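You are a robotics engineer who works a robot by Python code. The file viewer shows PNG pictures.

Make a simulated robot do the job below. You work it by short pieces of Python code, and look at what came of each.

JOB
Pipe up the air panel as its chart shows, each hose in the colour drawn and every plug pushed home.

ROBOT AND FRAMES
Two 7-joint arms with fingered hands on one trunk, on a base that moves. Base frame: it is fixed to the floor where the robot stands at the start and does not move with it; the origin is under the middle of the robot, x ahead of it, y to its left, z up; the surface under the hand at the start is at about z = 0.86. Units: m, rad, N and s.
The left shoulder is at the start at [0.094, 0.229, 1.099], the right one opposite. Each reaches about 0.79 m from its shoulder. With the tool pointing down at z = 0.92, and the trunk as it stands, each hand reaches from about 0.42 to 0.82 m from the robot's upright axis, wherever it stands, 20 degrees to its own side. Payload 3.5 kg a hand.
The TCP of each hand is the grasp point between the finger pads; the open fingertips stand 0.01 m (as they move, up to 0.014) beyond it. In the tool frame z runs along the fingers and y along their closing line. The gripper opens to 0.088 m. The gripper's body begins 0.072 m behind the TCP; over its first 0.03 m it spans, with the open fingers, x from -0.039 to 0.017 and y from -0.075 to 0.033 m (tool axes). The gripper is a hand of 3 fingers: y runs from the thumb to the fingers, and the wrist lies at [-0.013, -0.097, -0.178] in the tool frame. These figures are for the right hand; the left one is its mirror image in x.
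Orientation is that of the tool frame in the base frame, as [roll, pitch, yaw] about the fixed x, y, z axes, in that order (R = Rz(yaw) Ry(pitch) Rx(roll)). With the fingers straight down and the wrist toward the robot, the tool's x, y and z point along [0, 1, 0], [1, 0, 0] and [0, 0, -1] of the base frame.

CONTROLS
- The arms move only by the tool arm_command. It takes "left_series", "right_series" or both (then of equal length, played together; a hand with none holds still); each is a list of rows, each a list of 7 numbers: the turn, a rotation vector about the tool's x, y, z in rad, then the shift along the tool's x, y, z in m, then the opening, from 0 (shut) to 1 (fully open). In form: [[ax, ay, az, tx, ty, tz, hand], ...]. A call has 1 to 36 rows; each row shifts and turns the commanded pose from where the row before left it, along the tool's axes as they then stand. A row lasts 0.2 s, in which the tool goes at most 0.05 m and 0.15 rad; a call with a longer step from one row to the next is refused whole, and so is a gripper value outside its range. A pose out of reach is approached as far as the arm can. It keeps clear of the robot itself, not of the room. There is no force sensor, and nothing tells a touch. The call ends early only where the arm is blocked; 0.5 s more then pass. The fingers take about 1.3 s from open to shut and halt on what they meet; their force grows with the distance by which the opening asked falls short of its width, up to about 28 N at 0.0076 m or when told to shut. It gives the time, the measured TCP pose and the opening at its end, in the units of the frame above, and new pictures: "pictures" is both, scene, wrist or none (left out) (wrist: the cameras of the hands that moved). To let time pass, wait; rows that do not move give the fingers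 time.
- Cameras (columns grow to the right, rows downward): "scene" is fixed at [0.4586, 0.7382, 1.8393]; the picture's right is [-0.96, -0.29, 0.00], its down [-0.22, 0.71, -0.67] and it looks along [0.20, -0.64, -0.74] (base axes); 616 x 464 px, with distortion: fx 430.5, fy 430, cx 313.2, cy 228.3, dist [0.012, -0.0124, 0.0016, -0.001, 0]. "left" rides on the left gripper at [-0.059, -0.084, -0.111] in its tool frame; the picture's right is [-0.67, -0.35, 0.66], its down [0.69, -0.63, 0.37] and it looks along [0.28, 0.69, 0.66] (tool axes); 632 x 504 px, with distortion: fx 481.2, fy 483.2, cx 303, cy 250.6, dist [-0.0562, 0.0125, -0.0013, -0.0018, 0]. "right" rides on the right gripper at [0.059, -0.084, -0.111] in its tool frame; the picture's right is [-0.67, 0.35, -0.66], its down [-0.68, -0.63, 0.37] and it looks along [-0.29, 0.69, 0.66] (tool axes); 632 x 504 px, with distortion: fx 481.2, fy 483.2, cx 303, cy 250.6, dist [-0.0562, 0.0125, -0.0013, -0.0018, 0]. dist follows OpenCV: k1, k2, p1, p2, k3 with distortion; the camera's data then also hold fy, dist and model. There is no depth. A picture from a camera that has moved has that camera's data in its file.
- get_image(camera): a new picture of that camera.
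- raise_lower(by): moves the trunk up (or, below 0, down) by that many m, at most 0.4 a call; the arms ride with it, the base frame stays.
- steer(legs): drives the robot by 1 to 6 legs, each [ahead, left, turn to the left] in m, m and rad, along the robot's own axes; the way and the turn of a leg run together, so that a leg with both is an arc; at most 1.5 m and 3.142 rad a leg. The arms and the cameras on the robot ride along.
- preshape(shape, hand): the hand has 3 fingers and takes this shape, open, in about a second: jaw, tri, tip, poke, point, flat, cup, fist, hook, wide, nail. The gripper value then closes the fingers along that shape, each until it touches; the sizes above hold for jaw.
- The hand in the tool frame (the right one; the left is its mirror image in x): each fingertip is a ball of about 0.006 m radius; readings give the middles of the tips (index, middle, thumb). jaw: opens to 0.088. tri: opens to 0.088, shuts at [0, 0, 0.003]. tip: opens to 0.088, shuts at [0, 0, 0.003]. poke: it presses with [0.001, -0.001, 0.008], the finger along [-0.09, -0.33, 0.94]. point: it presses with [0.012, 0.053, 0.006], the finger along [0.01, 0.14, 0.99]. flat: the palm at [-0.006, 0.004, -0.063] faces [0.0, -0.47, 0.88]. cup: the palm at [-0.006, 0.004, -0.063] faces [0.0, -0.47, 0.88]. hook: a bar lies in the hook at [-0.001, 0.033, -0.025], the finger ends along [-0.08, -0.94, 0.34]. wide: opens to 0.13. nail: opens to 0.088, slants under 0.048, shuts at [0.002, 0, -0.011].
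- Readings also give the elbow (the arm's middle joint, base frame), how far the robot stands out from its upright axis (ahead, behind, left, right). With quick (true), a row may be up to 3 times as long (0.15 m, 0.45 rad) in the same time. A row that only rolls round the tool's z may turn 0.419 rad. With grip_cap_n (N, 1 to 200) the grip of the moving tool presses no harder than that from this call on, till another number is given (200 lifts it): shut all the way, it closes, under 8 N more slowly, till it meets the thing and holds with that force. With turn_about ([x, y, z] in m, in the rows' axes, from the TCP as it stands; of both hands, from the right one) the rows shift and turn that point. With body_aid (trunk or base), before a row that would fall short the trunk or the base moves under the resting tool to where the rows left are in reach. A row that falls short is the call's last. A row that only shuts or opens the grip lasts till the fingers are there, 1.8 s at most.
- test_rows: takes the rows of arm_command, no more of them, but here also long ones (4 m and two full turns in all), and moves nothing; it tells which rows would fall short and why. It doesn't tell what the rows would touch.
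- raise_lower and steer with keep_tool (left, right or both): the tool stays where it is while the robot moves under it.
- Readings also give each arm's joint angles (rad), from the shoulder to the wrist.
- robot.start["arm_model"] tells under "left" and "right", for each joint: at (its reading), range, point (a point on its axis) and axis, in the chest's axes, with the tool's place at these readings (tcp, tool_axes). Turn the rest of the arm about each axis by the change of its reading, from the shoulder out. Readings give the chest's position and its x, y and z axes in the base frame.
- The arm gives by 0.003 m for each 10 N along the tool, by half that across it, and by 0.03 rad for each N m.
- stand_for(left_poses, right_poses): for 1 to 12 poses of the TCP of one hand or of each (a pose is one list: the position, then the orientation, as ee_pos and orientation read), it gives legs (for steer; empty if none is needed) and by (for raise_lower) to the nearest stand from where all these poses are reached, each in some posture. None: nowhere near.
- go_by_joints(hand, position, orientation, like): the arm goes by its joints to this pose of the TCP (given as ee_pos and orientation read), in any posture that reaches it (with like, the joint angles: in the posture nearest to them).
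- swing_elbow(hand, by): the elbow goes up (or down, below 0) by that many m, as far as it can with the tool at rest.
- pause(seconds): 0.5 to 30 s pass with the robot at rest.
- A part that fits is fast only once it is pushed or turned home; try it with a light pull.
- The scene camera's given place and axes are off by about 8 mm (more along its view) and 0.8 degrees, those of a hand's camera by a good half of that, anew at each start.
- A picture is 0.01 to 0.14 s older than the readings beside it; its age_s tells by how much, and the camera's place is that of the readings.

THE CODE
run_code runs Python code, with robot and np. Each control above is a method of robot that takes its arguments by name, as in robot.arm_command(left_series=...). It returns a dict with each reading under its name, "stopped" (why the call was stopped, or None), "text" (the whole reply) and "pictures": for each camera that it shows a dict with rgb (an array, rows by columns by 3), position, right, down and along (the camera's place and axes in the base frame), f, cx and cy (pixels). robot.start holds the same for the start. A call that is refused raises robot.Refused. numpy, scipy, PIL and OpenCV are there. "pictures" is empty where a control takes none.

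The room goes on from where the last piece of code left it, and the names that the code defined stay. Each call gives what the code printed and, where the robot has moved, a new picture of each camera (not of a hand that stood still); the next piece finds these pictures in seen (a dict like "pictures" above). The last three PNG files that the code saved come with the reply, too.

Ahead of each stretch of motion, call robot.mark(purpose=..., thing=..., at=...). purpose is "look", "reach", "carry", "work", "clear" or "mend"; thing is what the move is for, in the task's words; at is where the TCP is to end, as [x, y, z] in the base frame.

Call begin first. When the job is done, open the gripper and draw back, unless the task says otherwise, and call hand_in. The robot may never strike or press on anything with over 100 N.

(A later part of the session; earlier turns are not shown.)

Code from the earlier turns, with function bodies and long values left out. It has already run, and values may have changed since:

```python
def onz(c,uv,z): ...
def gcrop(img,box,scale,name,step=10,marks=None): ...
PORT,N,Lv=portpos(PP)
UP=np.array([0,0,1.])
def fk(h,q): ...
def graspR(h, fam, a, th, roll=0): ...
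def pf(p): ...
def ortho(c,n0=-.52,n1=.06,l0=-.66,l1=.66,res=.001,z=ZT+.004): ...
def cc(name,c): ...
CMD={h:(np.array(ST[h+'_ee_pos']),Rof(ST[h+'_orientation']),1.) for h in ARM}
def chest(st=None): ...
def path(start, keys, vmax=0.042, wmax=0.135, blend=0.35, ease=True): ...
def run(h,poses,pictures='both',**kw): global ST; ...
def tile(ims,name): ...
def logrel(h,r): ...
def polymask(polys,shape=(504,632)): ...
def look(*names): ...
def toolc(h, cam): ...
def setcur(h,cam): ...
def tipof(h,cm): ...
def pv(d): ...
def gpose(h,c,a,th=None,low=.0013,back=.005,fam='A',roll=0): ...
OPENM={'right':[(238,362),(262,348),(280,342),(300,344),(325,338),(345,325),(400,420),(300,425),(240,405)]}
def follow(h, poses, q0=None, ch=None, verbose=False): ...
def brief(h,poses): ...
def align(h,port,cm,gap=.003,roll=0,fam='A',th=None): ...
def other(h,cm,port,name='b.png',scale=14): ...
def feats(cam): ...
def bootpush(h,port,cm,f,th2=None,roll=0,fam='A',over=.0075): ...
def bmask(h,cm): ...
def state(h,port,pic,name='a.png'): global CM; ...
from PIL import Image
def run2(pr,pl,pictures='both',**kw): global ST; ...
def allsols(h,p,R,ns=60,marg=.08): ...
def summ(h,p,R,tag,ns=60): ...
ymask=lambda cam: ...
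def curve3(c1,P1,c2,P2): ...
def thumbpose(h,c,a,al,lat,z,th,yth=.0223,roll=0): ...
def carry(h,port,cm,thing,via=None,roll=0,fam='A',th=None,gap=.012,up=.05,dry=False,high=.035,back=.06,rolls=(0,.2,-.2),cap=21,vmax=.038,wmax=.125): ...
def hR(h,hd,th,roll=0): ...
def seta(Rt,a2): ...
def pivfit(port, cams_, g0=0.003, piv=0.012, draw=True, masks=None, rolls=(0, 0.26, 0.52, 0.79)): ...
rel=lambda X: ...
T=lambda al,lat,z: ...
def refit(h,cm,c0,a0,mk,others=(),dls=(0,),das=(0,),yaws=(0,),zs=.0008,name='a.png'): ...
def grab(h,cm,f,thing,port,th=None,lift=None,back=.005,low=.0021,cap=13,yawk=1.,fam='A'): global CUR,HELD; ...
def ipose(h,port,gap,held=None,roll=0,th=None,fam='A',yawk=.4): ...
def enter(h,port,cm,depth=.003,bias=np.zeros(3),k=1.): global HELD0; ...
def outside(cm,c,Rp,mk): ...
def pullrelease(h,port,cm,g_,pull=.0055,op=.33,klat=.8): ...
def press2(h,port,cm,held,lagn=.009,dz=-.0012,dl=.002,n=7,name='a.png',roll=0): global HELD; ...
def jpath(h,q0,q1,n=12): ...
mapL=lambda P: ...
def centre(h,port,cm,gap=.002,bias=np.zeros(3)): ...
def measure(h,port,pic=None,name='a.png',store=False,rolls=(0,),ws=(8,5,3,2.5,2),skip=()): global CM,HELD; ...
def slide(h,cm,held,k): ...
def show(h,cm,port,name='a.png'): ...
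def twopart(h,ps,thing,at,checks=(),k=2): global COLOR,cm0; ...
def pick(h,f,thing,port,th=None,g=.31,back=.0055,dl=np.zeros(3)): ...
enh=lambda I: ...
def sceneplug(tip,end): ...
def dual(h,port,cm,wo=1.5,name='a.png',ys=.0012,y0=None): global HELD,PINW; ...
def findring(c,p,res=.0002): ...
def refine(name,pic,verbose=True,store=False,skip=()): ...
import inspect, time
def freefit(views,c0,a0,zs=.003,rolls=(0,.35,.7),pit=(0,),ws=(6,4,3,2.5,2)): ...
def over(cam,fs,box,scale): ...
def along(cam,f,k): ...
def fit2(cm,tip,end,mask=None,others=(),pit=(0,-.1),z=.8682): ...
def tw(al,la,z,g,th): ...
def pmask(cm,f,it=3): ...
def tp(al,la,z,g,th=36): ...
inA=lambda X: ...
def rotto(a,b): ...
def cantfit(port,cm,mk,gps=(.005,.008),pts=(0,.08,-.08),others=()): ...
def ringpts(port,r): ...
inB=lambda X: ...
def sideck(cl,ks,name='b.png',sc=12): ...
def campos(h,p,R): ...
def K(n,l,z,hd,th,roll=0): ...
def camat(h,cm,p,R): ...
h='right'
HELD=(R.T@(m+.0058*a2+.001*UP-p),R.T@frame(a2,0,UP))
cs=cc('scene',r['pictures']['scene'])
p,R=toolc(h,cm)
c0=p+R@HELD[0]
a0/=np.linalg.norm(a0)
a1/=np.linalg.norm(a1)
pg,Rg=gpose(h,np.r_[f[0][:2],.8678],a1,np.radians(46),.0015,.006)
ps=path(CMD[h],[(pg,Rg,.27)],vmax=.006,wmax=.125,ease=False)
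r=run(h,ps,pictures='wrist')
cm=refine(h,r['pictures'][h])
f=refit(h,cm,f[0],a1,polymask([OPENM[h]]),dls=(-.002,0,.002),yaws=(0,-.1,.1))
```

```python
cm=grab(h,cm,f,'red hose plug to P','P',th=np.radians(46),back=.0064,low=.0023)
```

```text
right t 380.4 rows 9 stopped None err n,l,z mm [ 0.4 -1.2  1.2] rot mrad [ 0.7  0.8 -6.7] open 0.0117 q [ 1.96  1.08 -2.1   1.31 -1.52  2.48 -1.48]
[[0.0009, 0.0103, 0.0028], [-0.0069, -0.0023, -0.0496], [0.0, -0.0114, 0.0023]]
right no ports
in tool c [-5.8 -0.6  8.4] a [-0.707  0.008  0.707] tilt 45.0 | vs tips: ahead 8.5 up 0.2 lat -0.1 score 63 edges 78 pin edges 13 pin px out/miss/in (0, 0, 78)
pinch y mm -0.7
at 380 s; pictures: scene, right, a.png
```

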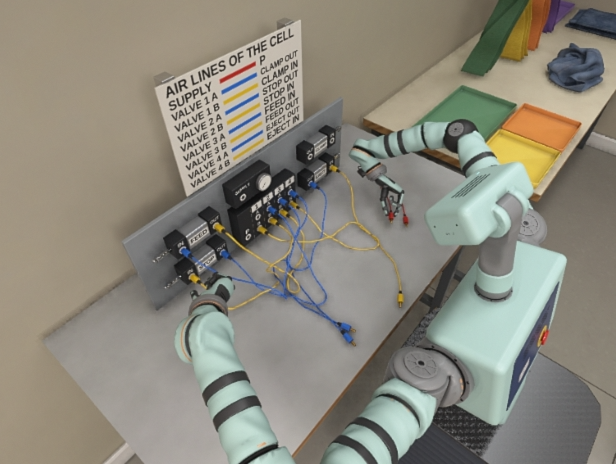

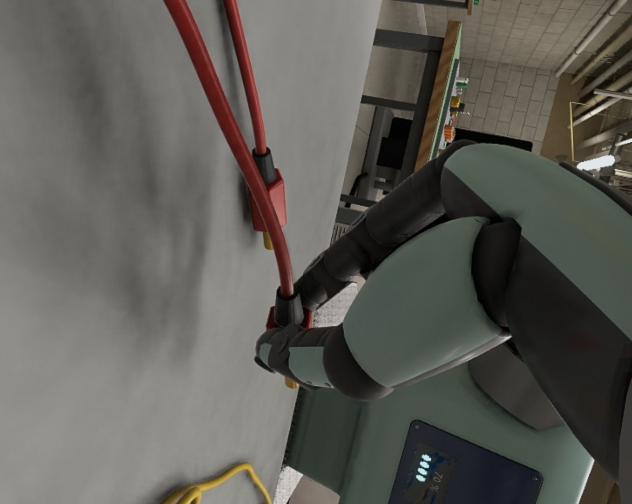

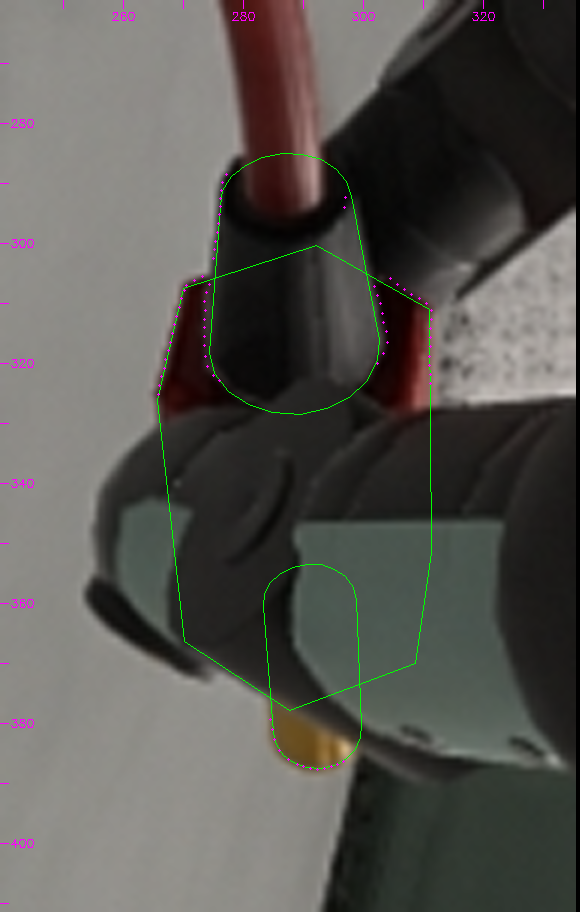

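```python
setcur(h,cm);YFIX=-.0005
hi=[K(-.27,-.24,1.05,105,54),K(-.285,-.15,1.215,92,60),K(-.32,.10,1.215,85,60)]
ps=path(CMD[h],hi,blend=.5,vmax=.036,wmax=.12)
rest=[K(-.345,.20,1.13,70,56),K(-.2,.13,1.07,15,45),K(-.085,.09,.97,0,42),K(-.02,.09,.922,0,42)]
print(len(ps),brief(h,path(CMD[h],hi+rest,blend=.5,vmax=.07,wmax=.2)))
fo=follow(h,path(CMD[h],hi+rest,blend=.5,vmax=.07,wmax=.2));Rc_,pc_=chest()
for q,o in fo[::3]:
    pts=fk(h,q)[2]@Rc_.T+pc_;print(o,np.round(q,2),'wrist',np.round(pf(pts[5]),2),'elbow',np.round(pf(pts[3]),2))
print('chest',pf(pc_))
```

```text
18 every row is in reach
True [ 1.98  1.15 -2.04  1.34 -1.52  2.56 -1.45] wrist [-0.11 -0.32  1.07] elbow [-0.36 -0.41  1.17]
True [ 2.01  1.38 -1.5   1.49 -1.09  2.5  -0.66] wrist [-0.16 -0.33  1.24] elbow [-0.42 -0.45  1.19]
True [ 1.97  1.14 -1.05  1.58 -0.7   1.78  0.27] wrist [-0.21 -0.2   1.32] elbow [-0.37 -0.4   1.19]
True [ 1.98  0.7  -0.97  1.67 -0.9   1.13  0.94] wrist [-0.27 -0.02  1.28] elbow [-0.31 -0.28  1.18]
True [ 2.08  0.72 -1.23  1.84 -1.33  0.65  1.85] wrist [-0.3   0.01  1.23] elbow [-0.32 -0.28  1.2 ]
True [ 2.03  0.73 -1.29  1.82 -2.04  0.86  2.59] wrist [-0.28  0.    1.2 ] elbow [-0.31 -0.28  1.18]
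True [ 1.66  0.52 -1.14  1.36 -2.29  0.92  2.38] wrist [-0.16 -0.01  1.08] elbow [-0.3  -0.26  1.06]
chest [-0.6572  0.0003  1.0751]
at 380 s; pictures: scene
```

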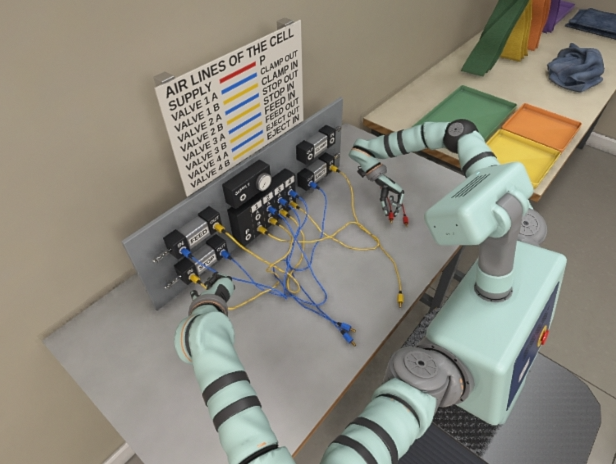

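```python
robot.mark(purpose='carry',thing='red hose plug to P',at=list(PORT['P']-.04*N))
r=run(h,ps,pictures='both',grip_cap_n=18);logrel(h,r);print(r[h+'_fingertips'])
cm,_=measure(h,None,r['pictures'][h],rolls=(0,.2,-.2))
cs=cc('scene',r['pictures']['scene']);Image.fromarray(ortho(cs)).save('c.png');gcrop(cs['rgb'],(290,190,470,370),6,'b.png')
```

```text
right t 384.5 rows 18 stopped None err n,l,z mm [ 0.9  1.7 -1.2] rot mrad [-0.2  1.2 -1. ] open 0.01 q [ 2.67  0.85 -1.96  1.56  0.07  1.42 -0.03]
[[0.0014, 0.0102, 0.0022], [-0.0069, -0.0023, -0.0496], [0.0, -0.0114, 0.0023]]
right no ports
in tool c [-4.8 -1.9  5.3] a [-0.77   0.044  0.637] tilt 39.6 | vs tips: ahead 6.1 up 1.2 lat -1.3 score 41 edges 76 pin edges 9 pin px out/miss/in (0, 0, 72)
slid along the ray mm 3.2
at 385 s; pictures: scene, right, a.png, c.png, b.png
```

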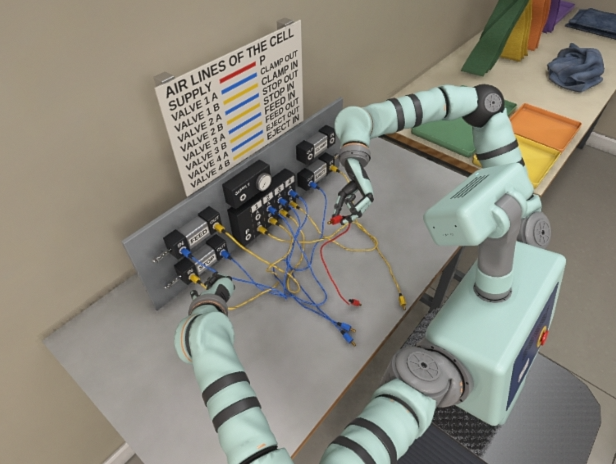

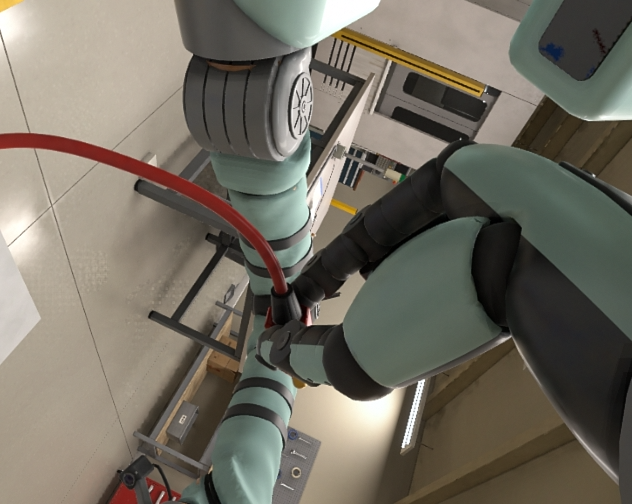

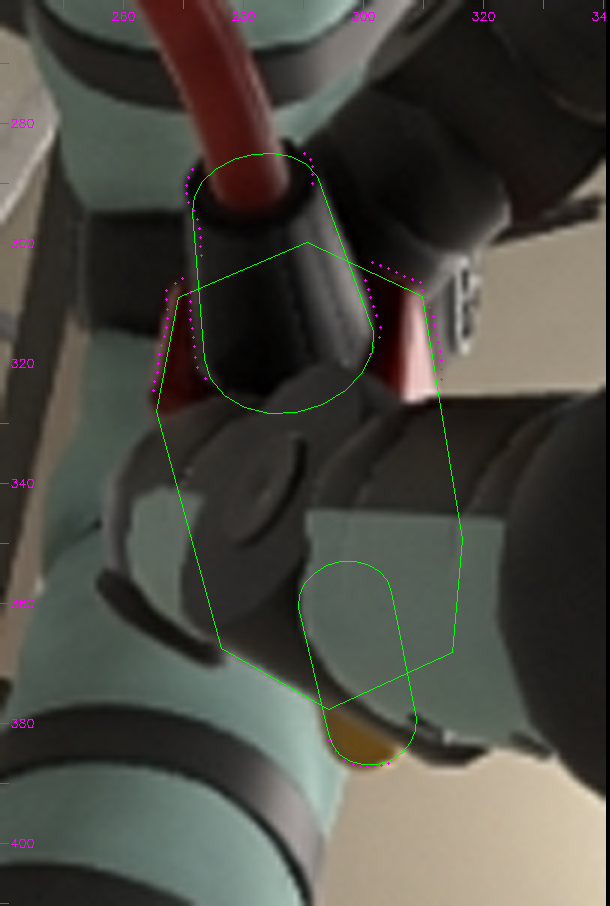

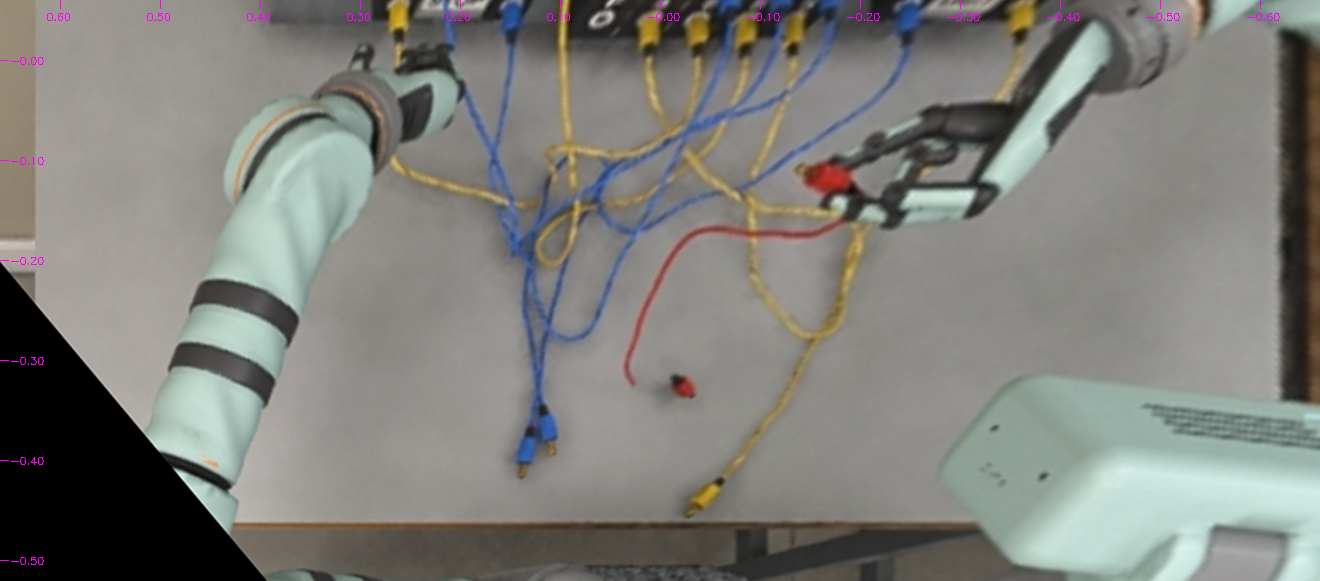

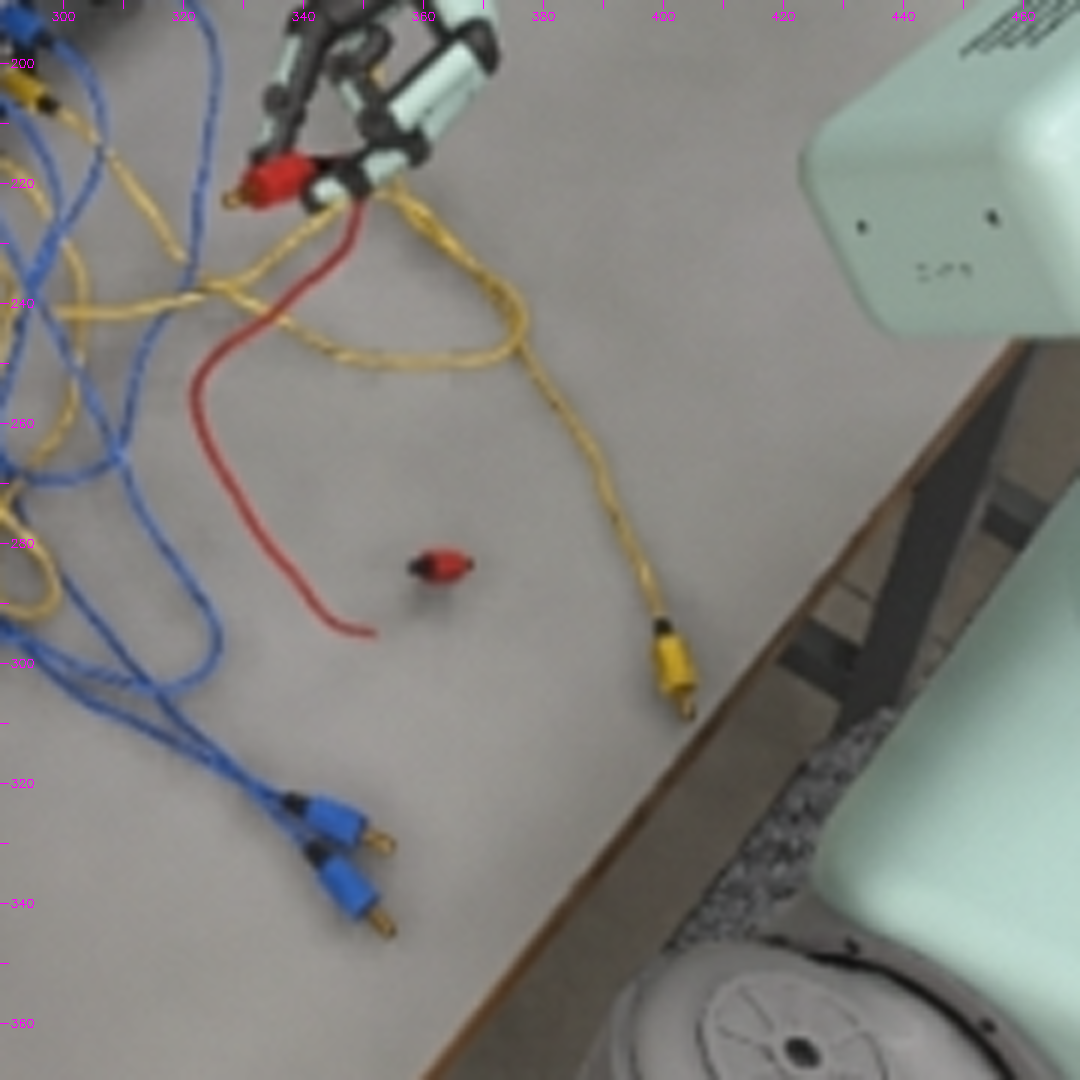

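```python
pk=look('scene','right');cs=cc('scene',pk['scene']);Image.fromarray(ortho(cs)).save('c.png');gcrop(cs['rgb'],(290,190,470,370),6,'b.png');print(pk['scene'].get('age_s'))
```

```text
0.119
at 386 s; pictures: c.png, b.png
```

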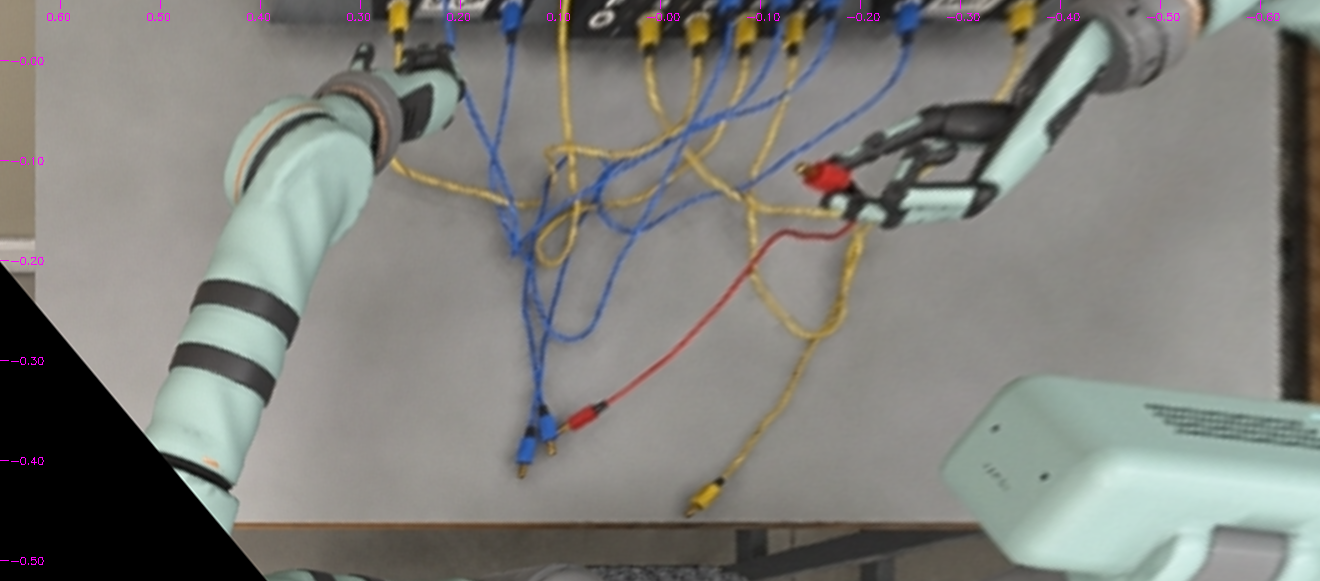

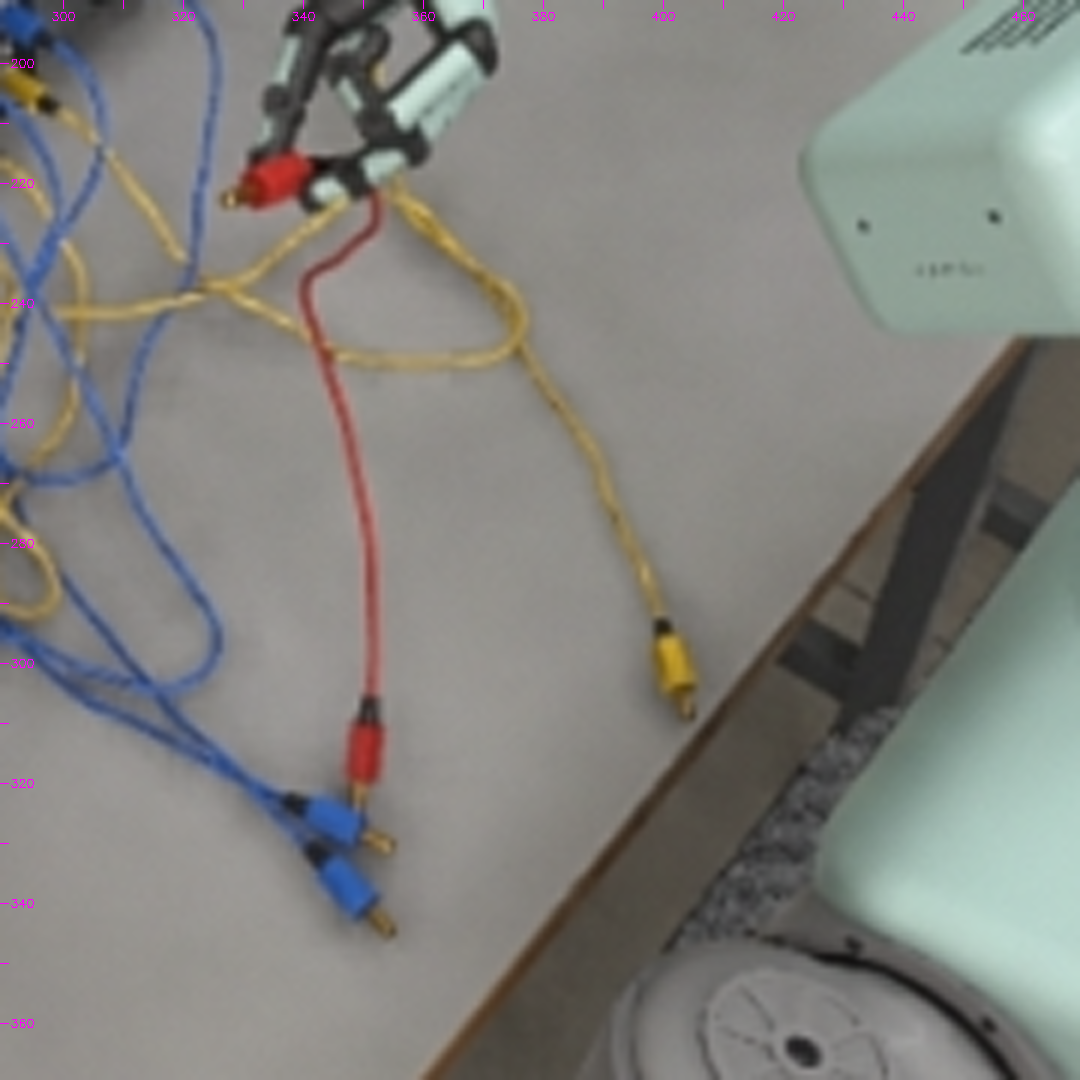

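```python
ims=[]
for i in range(3):
    pk=look('scene');ims.append(gcrop(pk['scene']['rgb'],(310,200,390,350),6,None));time.sleep(.3)
tile(ims,'b.png');cs=cc('scene',pk['scene']);print(pf(cs['position']))
```

```text
[-0.6646  0.5924  1.8355]
at 386 s; pictures: b.png
```

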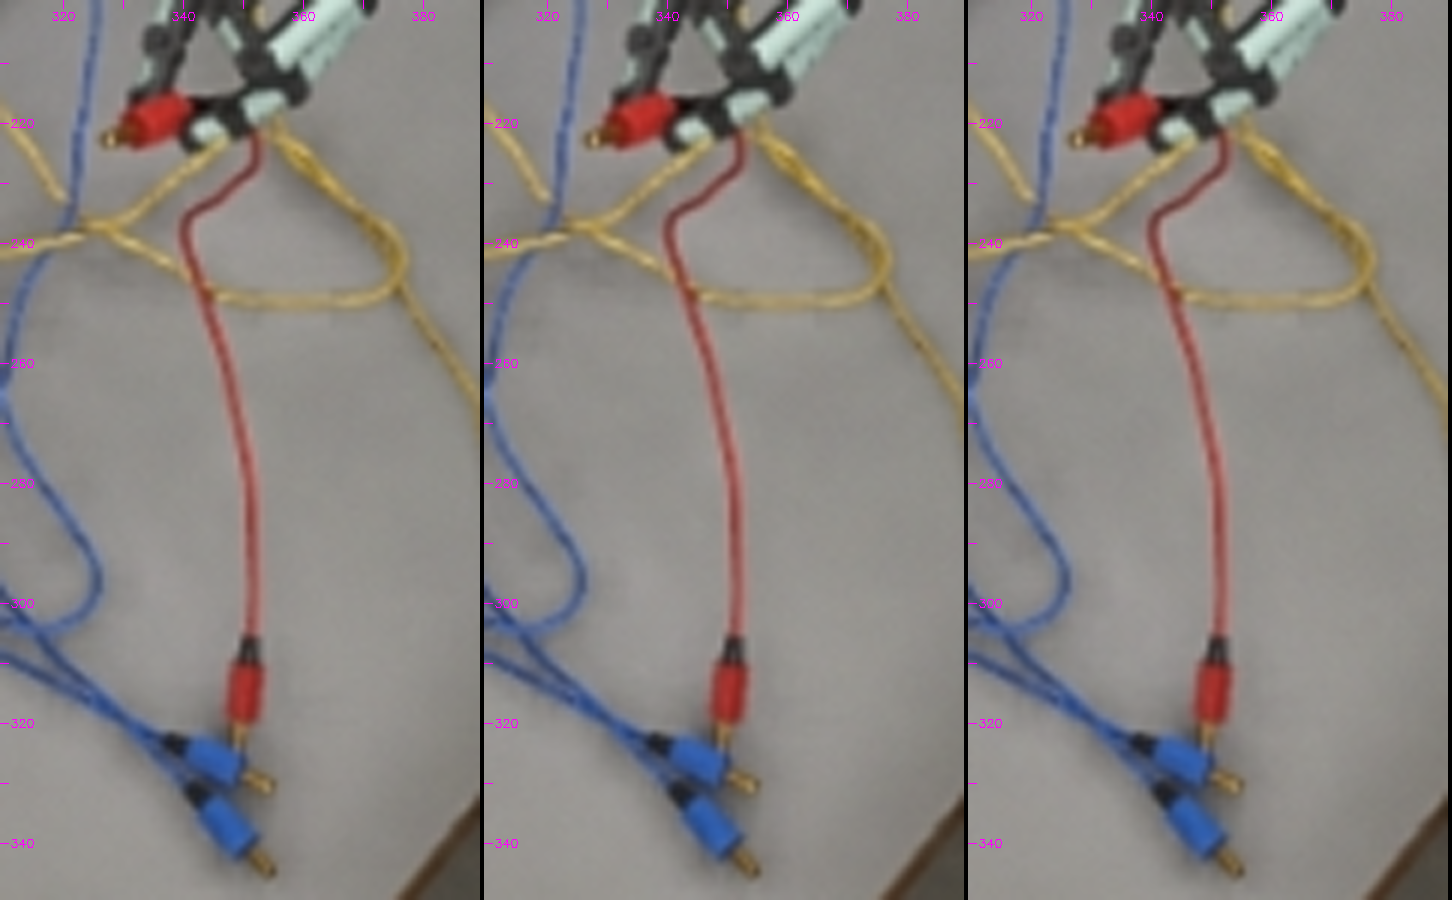

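```python
cl=refine('left',look('left')['left'],verbose=False)
tile([gcrop(cl['rgb'],(320,0,560,200),4,None),gcrop(cs['rgb'],(225,210,335,320),8,None)],'a.png')
```

```text
at 386 s; pictures: a.png
```

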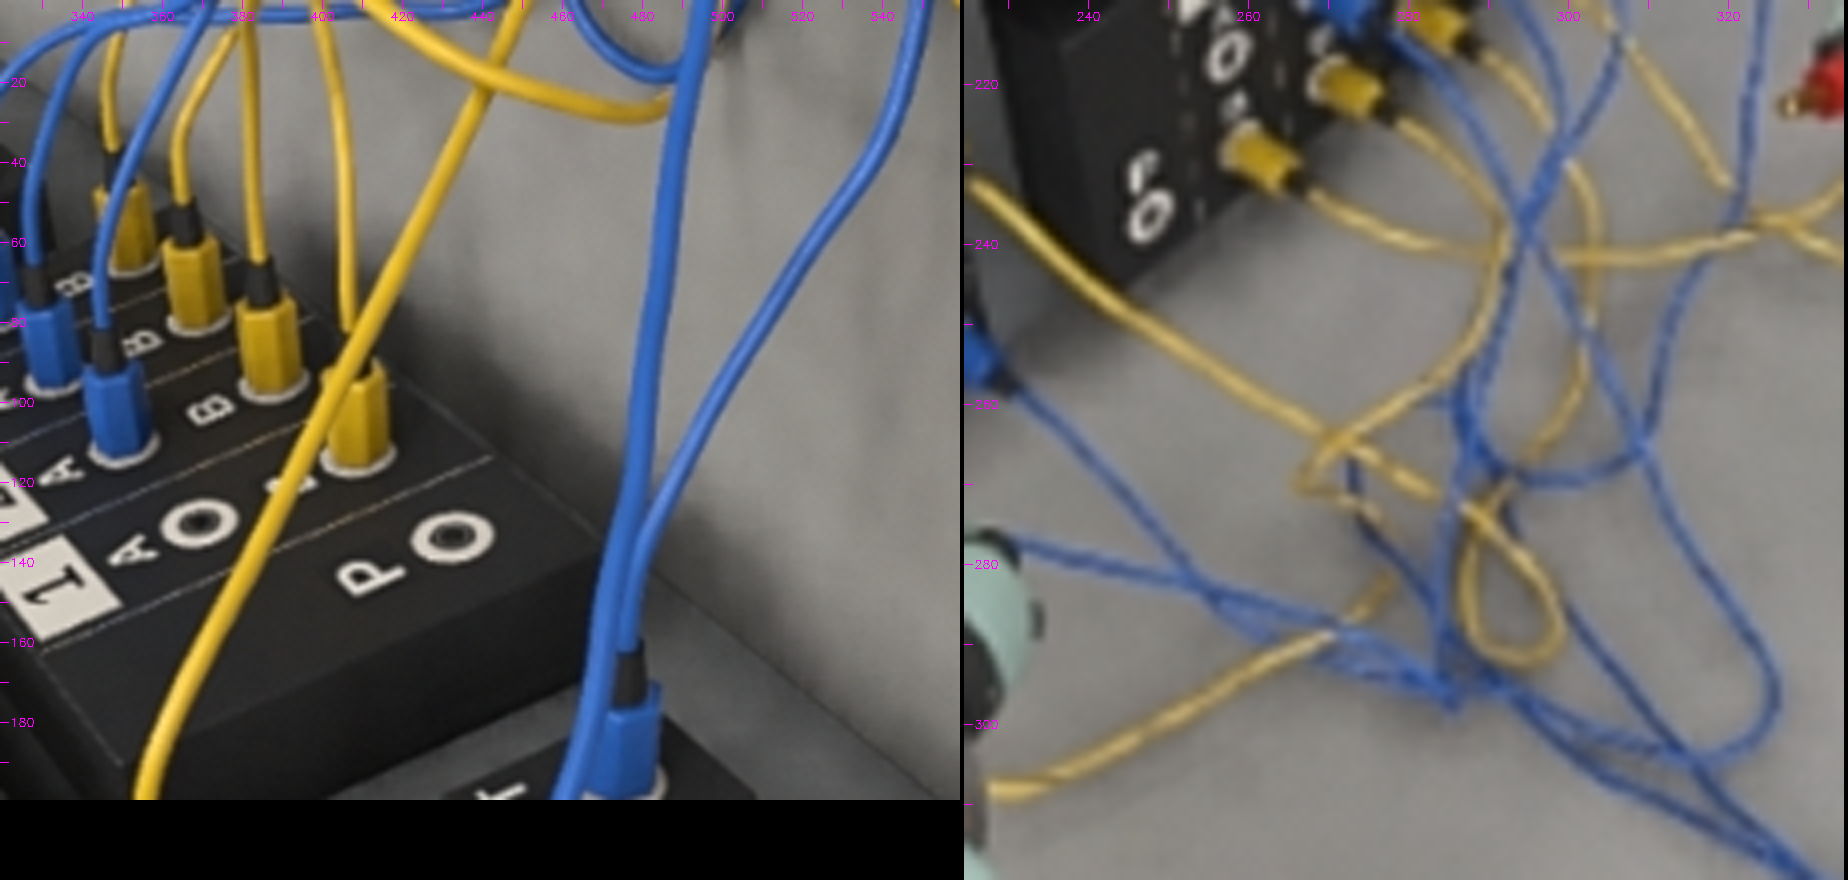

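```python
print('Y4');XY=curve3(cl,[(412,2),(430,14),(450,22),(470,27),(484,25)],cs,[(290,235),(292,241),(288,252),(280,259),(272,264),(266,270),(273,272),(278,279)])
print('FO');XF=curve3(cl,[(360,180),(385,130),(415,75),(435,35),(449,2)],cs,[(225,232),(241,246),(257,256),(272,265),(283,271),(290,274)])
print('2A');X2=curve3(cl,[(344,70),(350,42),(360,20),(371,2)],cs,[(278,215),(286,222),(292,233),(298,245),(305,257),(309,266)])
```

```text
Y4
[412   2] [-0.1647  0.165   0.9761] 0.0
[430  14] [-0.1315  0.1224  0.9388] 0.0
[450  22] [-0.1284  0.1383  0.9325] 0.0
[470  27] [-0.1195  0.1395  0.9166] 0.0
[484  25] [-0.1101  0.1283  0.8962] 0.0
FO
[360 180] [-0.0657  0.1821  1.0358] 0.1
[385 130] [-0.0872  0.1688  1.006 ] 0.0
[415  75] [-0.1047  0.1466  0.9675] 0.1
[435  35] [-0.1189  0.1303  0.9401] 0.1
[449   2] [-0.1322  0.1174  0.9195] 0.0
2A
[344  70] [-0.0514  0.0061  0.9693] 0.0
[350  42] [-0.0767  0.0065  0.9583] 0.0
[360  20] [-0.096   0.0123  0.9472] 0.0
[371   2] [-0.1095  0.0156  0.9353] 0.1
at 386 s; pictures: none, as the robot has not moved
```

```python
via=[K(-.315,-.04,1.208,38,58),K(-.22,.01,1.19,8,52),K(-.12,.06,1.11,0,46)]
c2=carry(h,'P',cm,'red hose plug to P',via=via,back=.025,high=.06,cap=18,vmax=.03,wmax=.12)
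if c2 is not None:
    cm=c2;cl=other(h,cm,'P');cs=cc('scene',look('scene')['scene']);Image.fromarray(ortho(cs)).save('c.png')
```

```text
24 every row is in reach
right t 391.5 rows 24 stopped None err n,l,z mm [-0.7 -0.8  2. ] rot mrad [ 1.4 -7.9 -0.1] open 0.01 q [ 2.35  0.4  -2.29  1.35 -0.99  0.02  2.55]
[[0.0014, 0.0102, 0.0022], [-0.0069, -0.0023, -0.0496], [0.0018, -0.0107, 0.0023]]
right ['P'] pose corr [ 0.7  0.9 -0.2 -1.1  0.8 -0.3] res px [0.01]
in tool c [-5.5 -0.6  7.7] a [-0.799 -0.022  0.601] tilt 36.9 | vs tips: ahead 8.9 up -0.1 lat -0.4 score 68 edges 82 pin edges 15 pin px out/miss/in (0, 1, 123)
slid along the ray mm -0.1
pin tip from port n,l,z mm [-13.21  -2.47   3.23] axis yaw,pitch deg [-2.4  3.1]
px per mm n,l,z [array([0.03, 0.85]), array([0.56, 0.49]), array([-0.9,  0.4])]
at 392 s; pictures: scene, right, a.png, b.png, c.png
```

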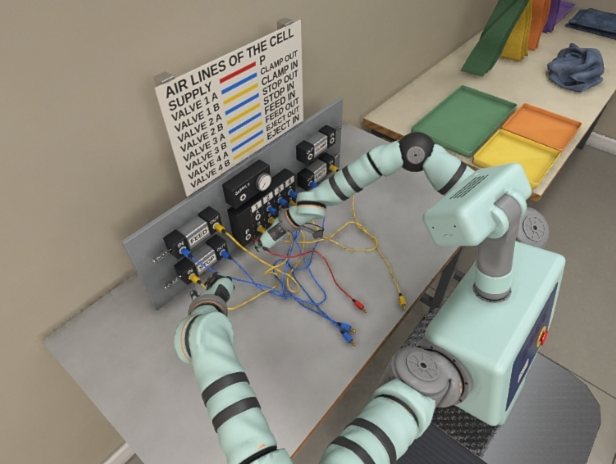

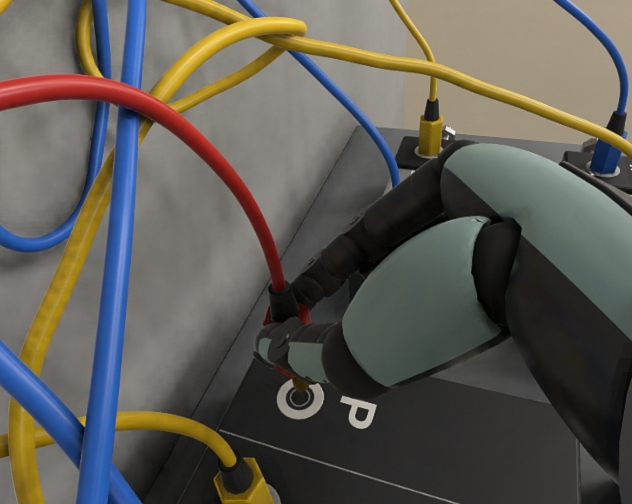

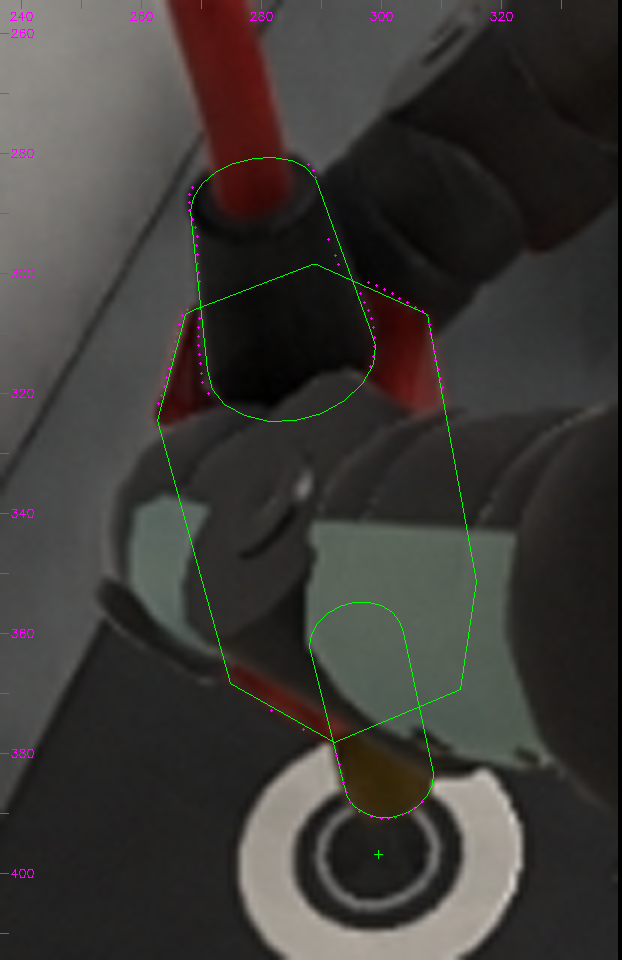

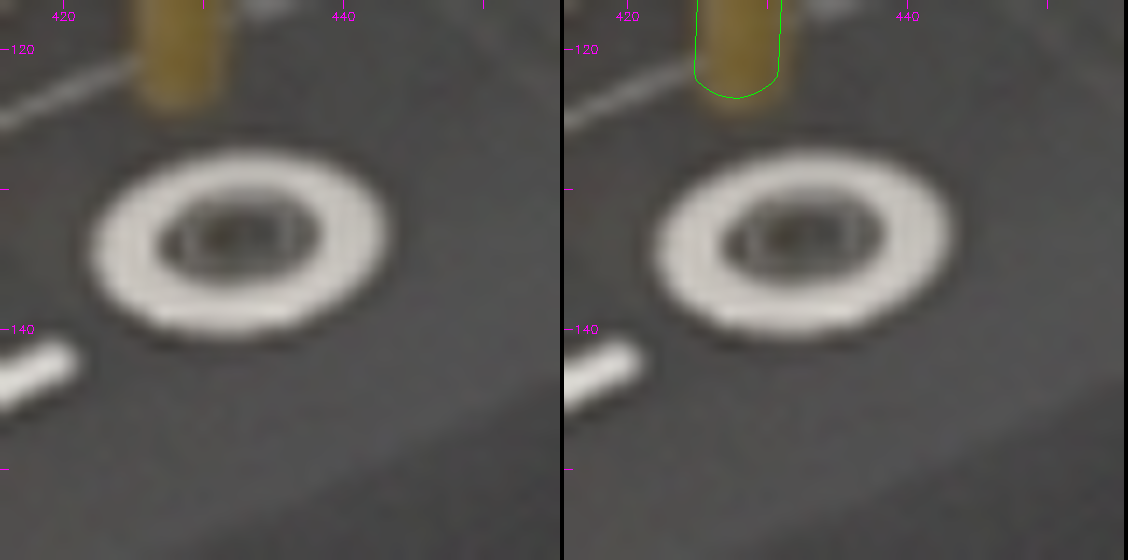

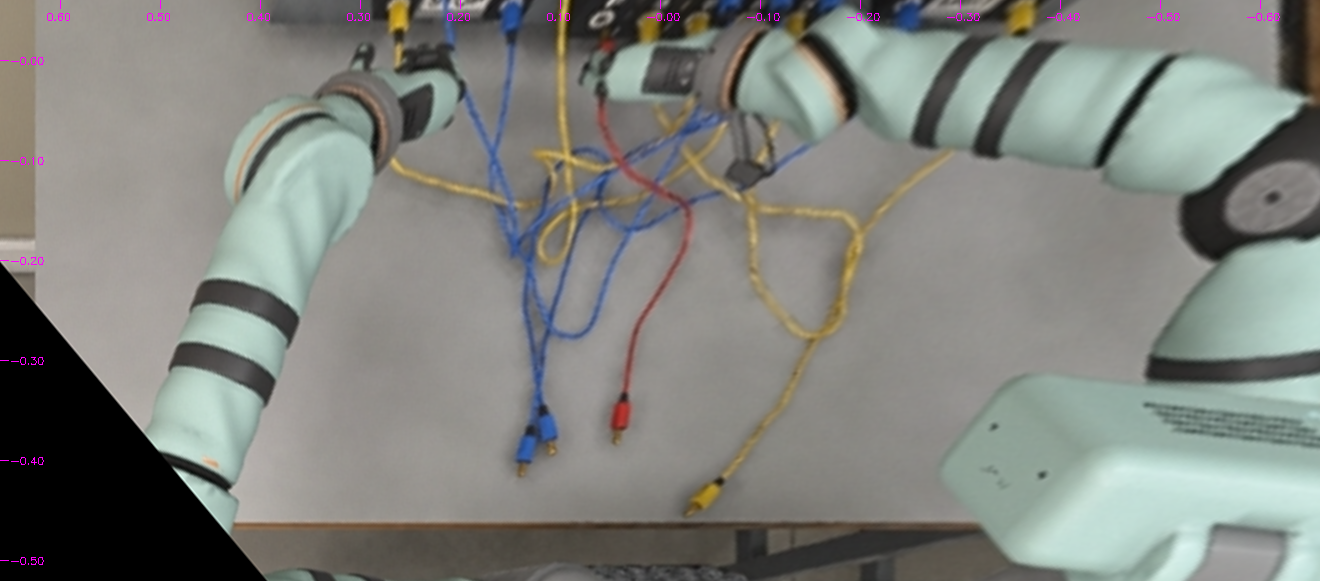

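```python
HELD=slide(h,cm,HELD,.0012);dual(h,'P',cm,ys=.003,y0=.0002,name='c.png')
ct,at=HELD[0],HELD[1][:,0];YFIX=(ct-at*((ct-[0,0,.003])@at))[1];print(YFIX)
setcur(h,cm);p1,R1_=ipose(h,'P',.0035);R2_=graspR(h,'A',N,np.radians(46))
print(brief(h,[(p1,R1_,0),(p1+.011*N,R1_,0),(p1+.011*N,R2_,0),(p1+.03*N,R2_,0)]))
cm=align(h,'P',cm,gap=.0035);cl=other(h,cm,'P')
```

```text
edges [81, 57] rms [0.33, 0.45]
tip [-12.5  -2.1   3.1] yaw,pitch [-3.2  3.6] c [-5.7745  0.063   8.3893]
0.00034829268446063714
every row is in reach
right t 392.5 rows 2 stopped None err n,l,z mm [-0.1  0.5 -0.4] rot mrad [1.7 4.9 6.7] open 0.01 q [ 2.17  0.5  -1.99  1.25 -1.15  0.3   2.34]
right ['P'] pose corr [ 0.3 -0.2  0.1  0.2  0.3 -0.1] res px [0.]
in tool c [-5.2 -1.1  7. ] a [-0.799 -0.021  0.6  ] tilt 36.9 | vs tips: ahead 8.3 up 0.2 lat -0.8 score 82 edges 91 pin edges 18 pin px out/miss/in (0, 0, 138)
slid along the ray mm 2.5
pin tip from port n,l,z mm [-3.27  0.62 -0.82] axis yaw,pitch deg [-0.7 -0.7]
px per mm n,l,z [array([0.03, 0.85]), array([0.56, 0.49]), array([-0.9,  0.4])]
at 393 s; pictures: scene, right, c.png, a.png, b.png
```

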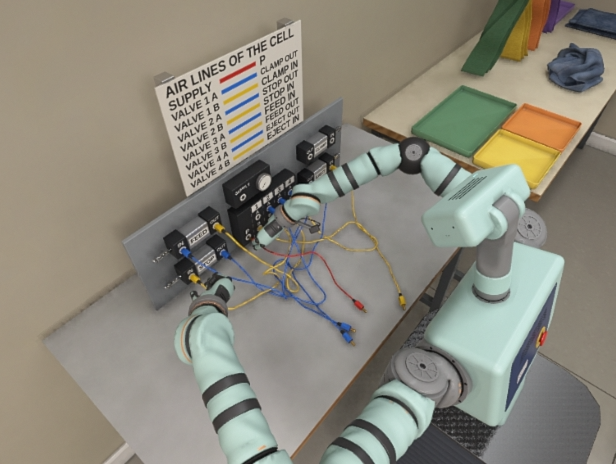

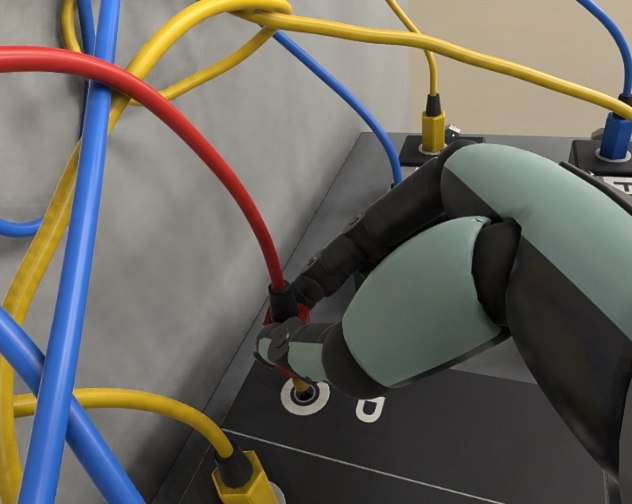

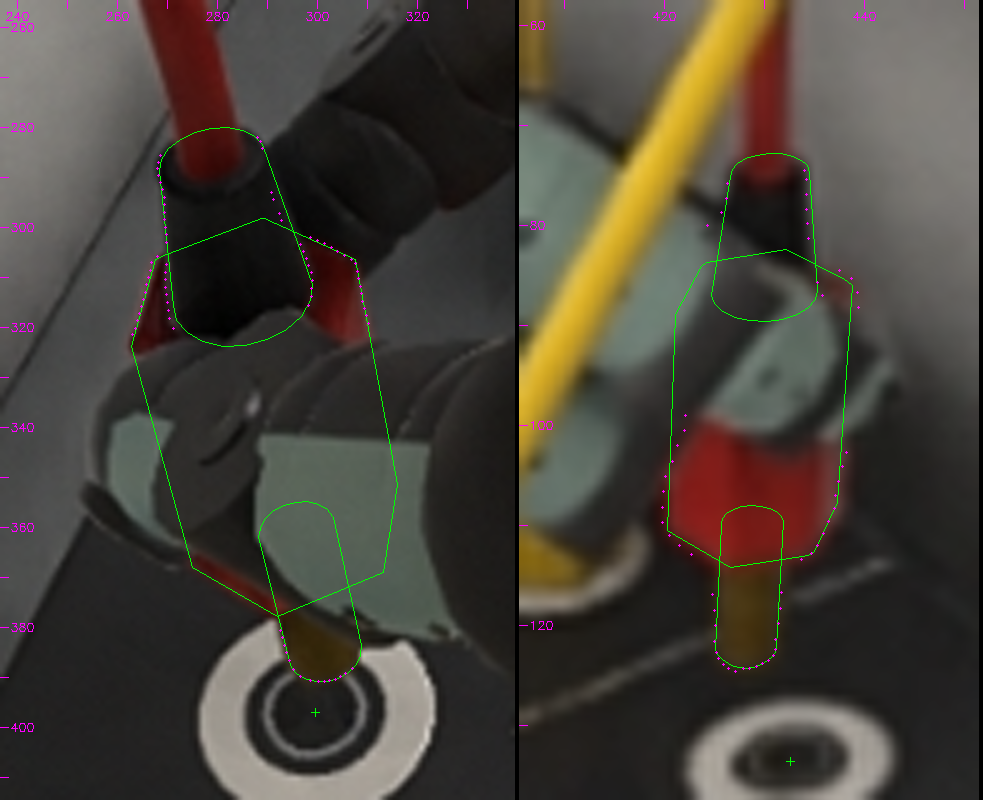

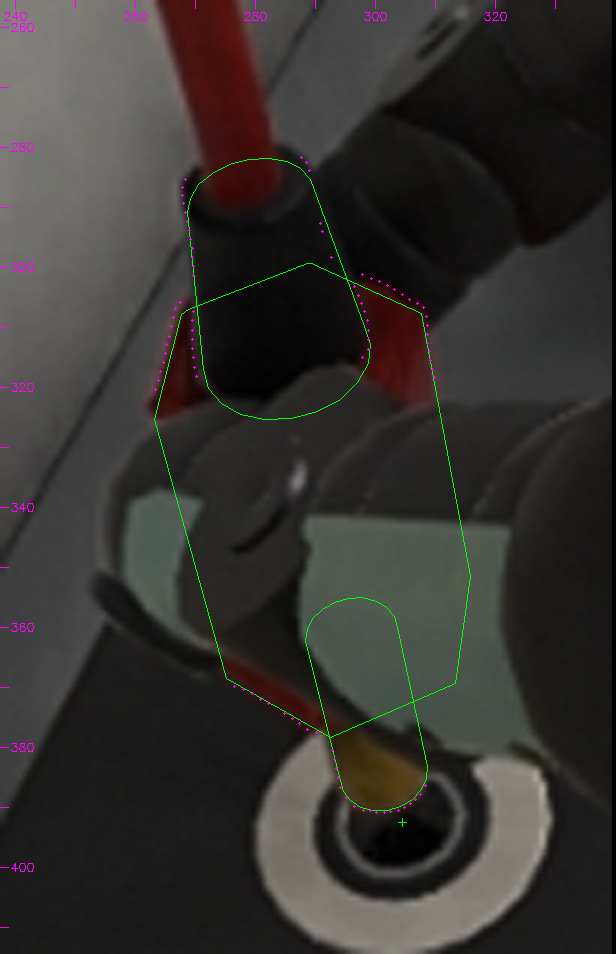

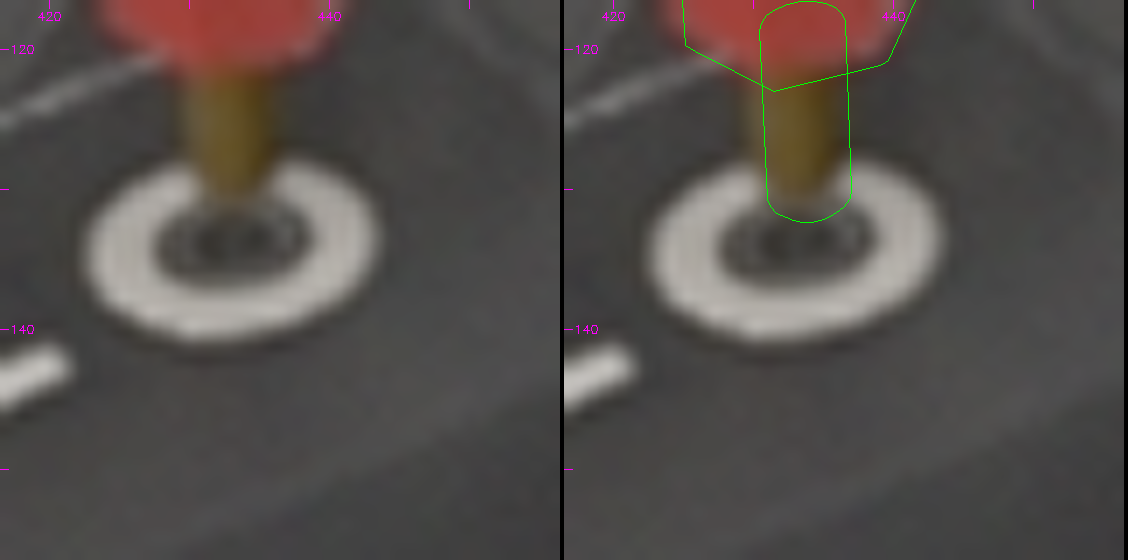

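```python
HELD=slide(h,cm,HELD,-.0012);YFIX=-.0003;print(pv(tipof(h,cm)-PORT['P']))
cm=enter(h,'P',cm,depth=.005);cl=other(h,cm,'P')
```

```text
[-4.2  0.  -0.4]
right t 393.5 rows 3 stopped None err n,l,z mm [-1.3 -1.3  0.9] rot mrad [ 1.3  2.8 -1.1] open 0.0101 q [ 2.14  0.49 -1.94  1.2  -1.14  0.35  2.26]
[  1.4  10.2   2.2   1.8 -10.7   2.3]
right ['P'] pose corr [ 0.6 -0.9  0.2  1.   0.6 -0.2] res px [0.01]
in tool c [-4.9  0.5  8.4] a [-0.771  0.029  0.637] tilt 39.5 | vs tips: ahead 9.0 up -0.5 lat 0.8 score 48 edges 77 pin edges 9 pin px out/miss/in (0, 8, 4)
slid along the ray mm -1.2
pin tip from port n,l,z mm [ 2.64  0.97 -0.88] axis yaw,pitch deg [ 2.3 -3.4]
lag [ 0.9  0.8 -0.8]
px per mm n,l,z [array([0.03, 0.85]), array([0.56, 0.49]), array([-0.9,  0.4])]
at 394 s; pictures: scene, right, a.png, b.png
```

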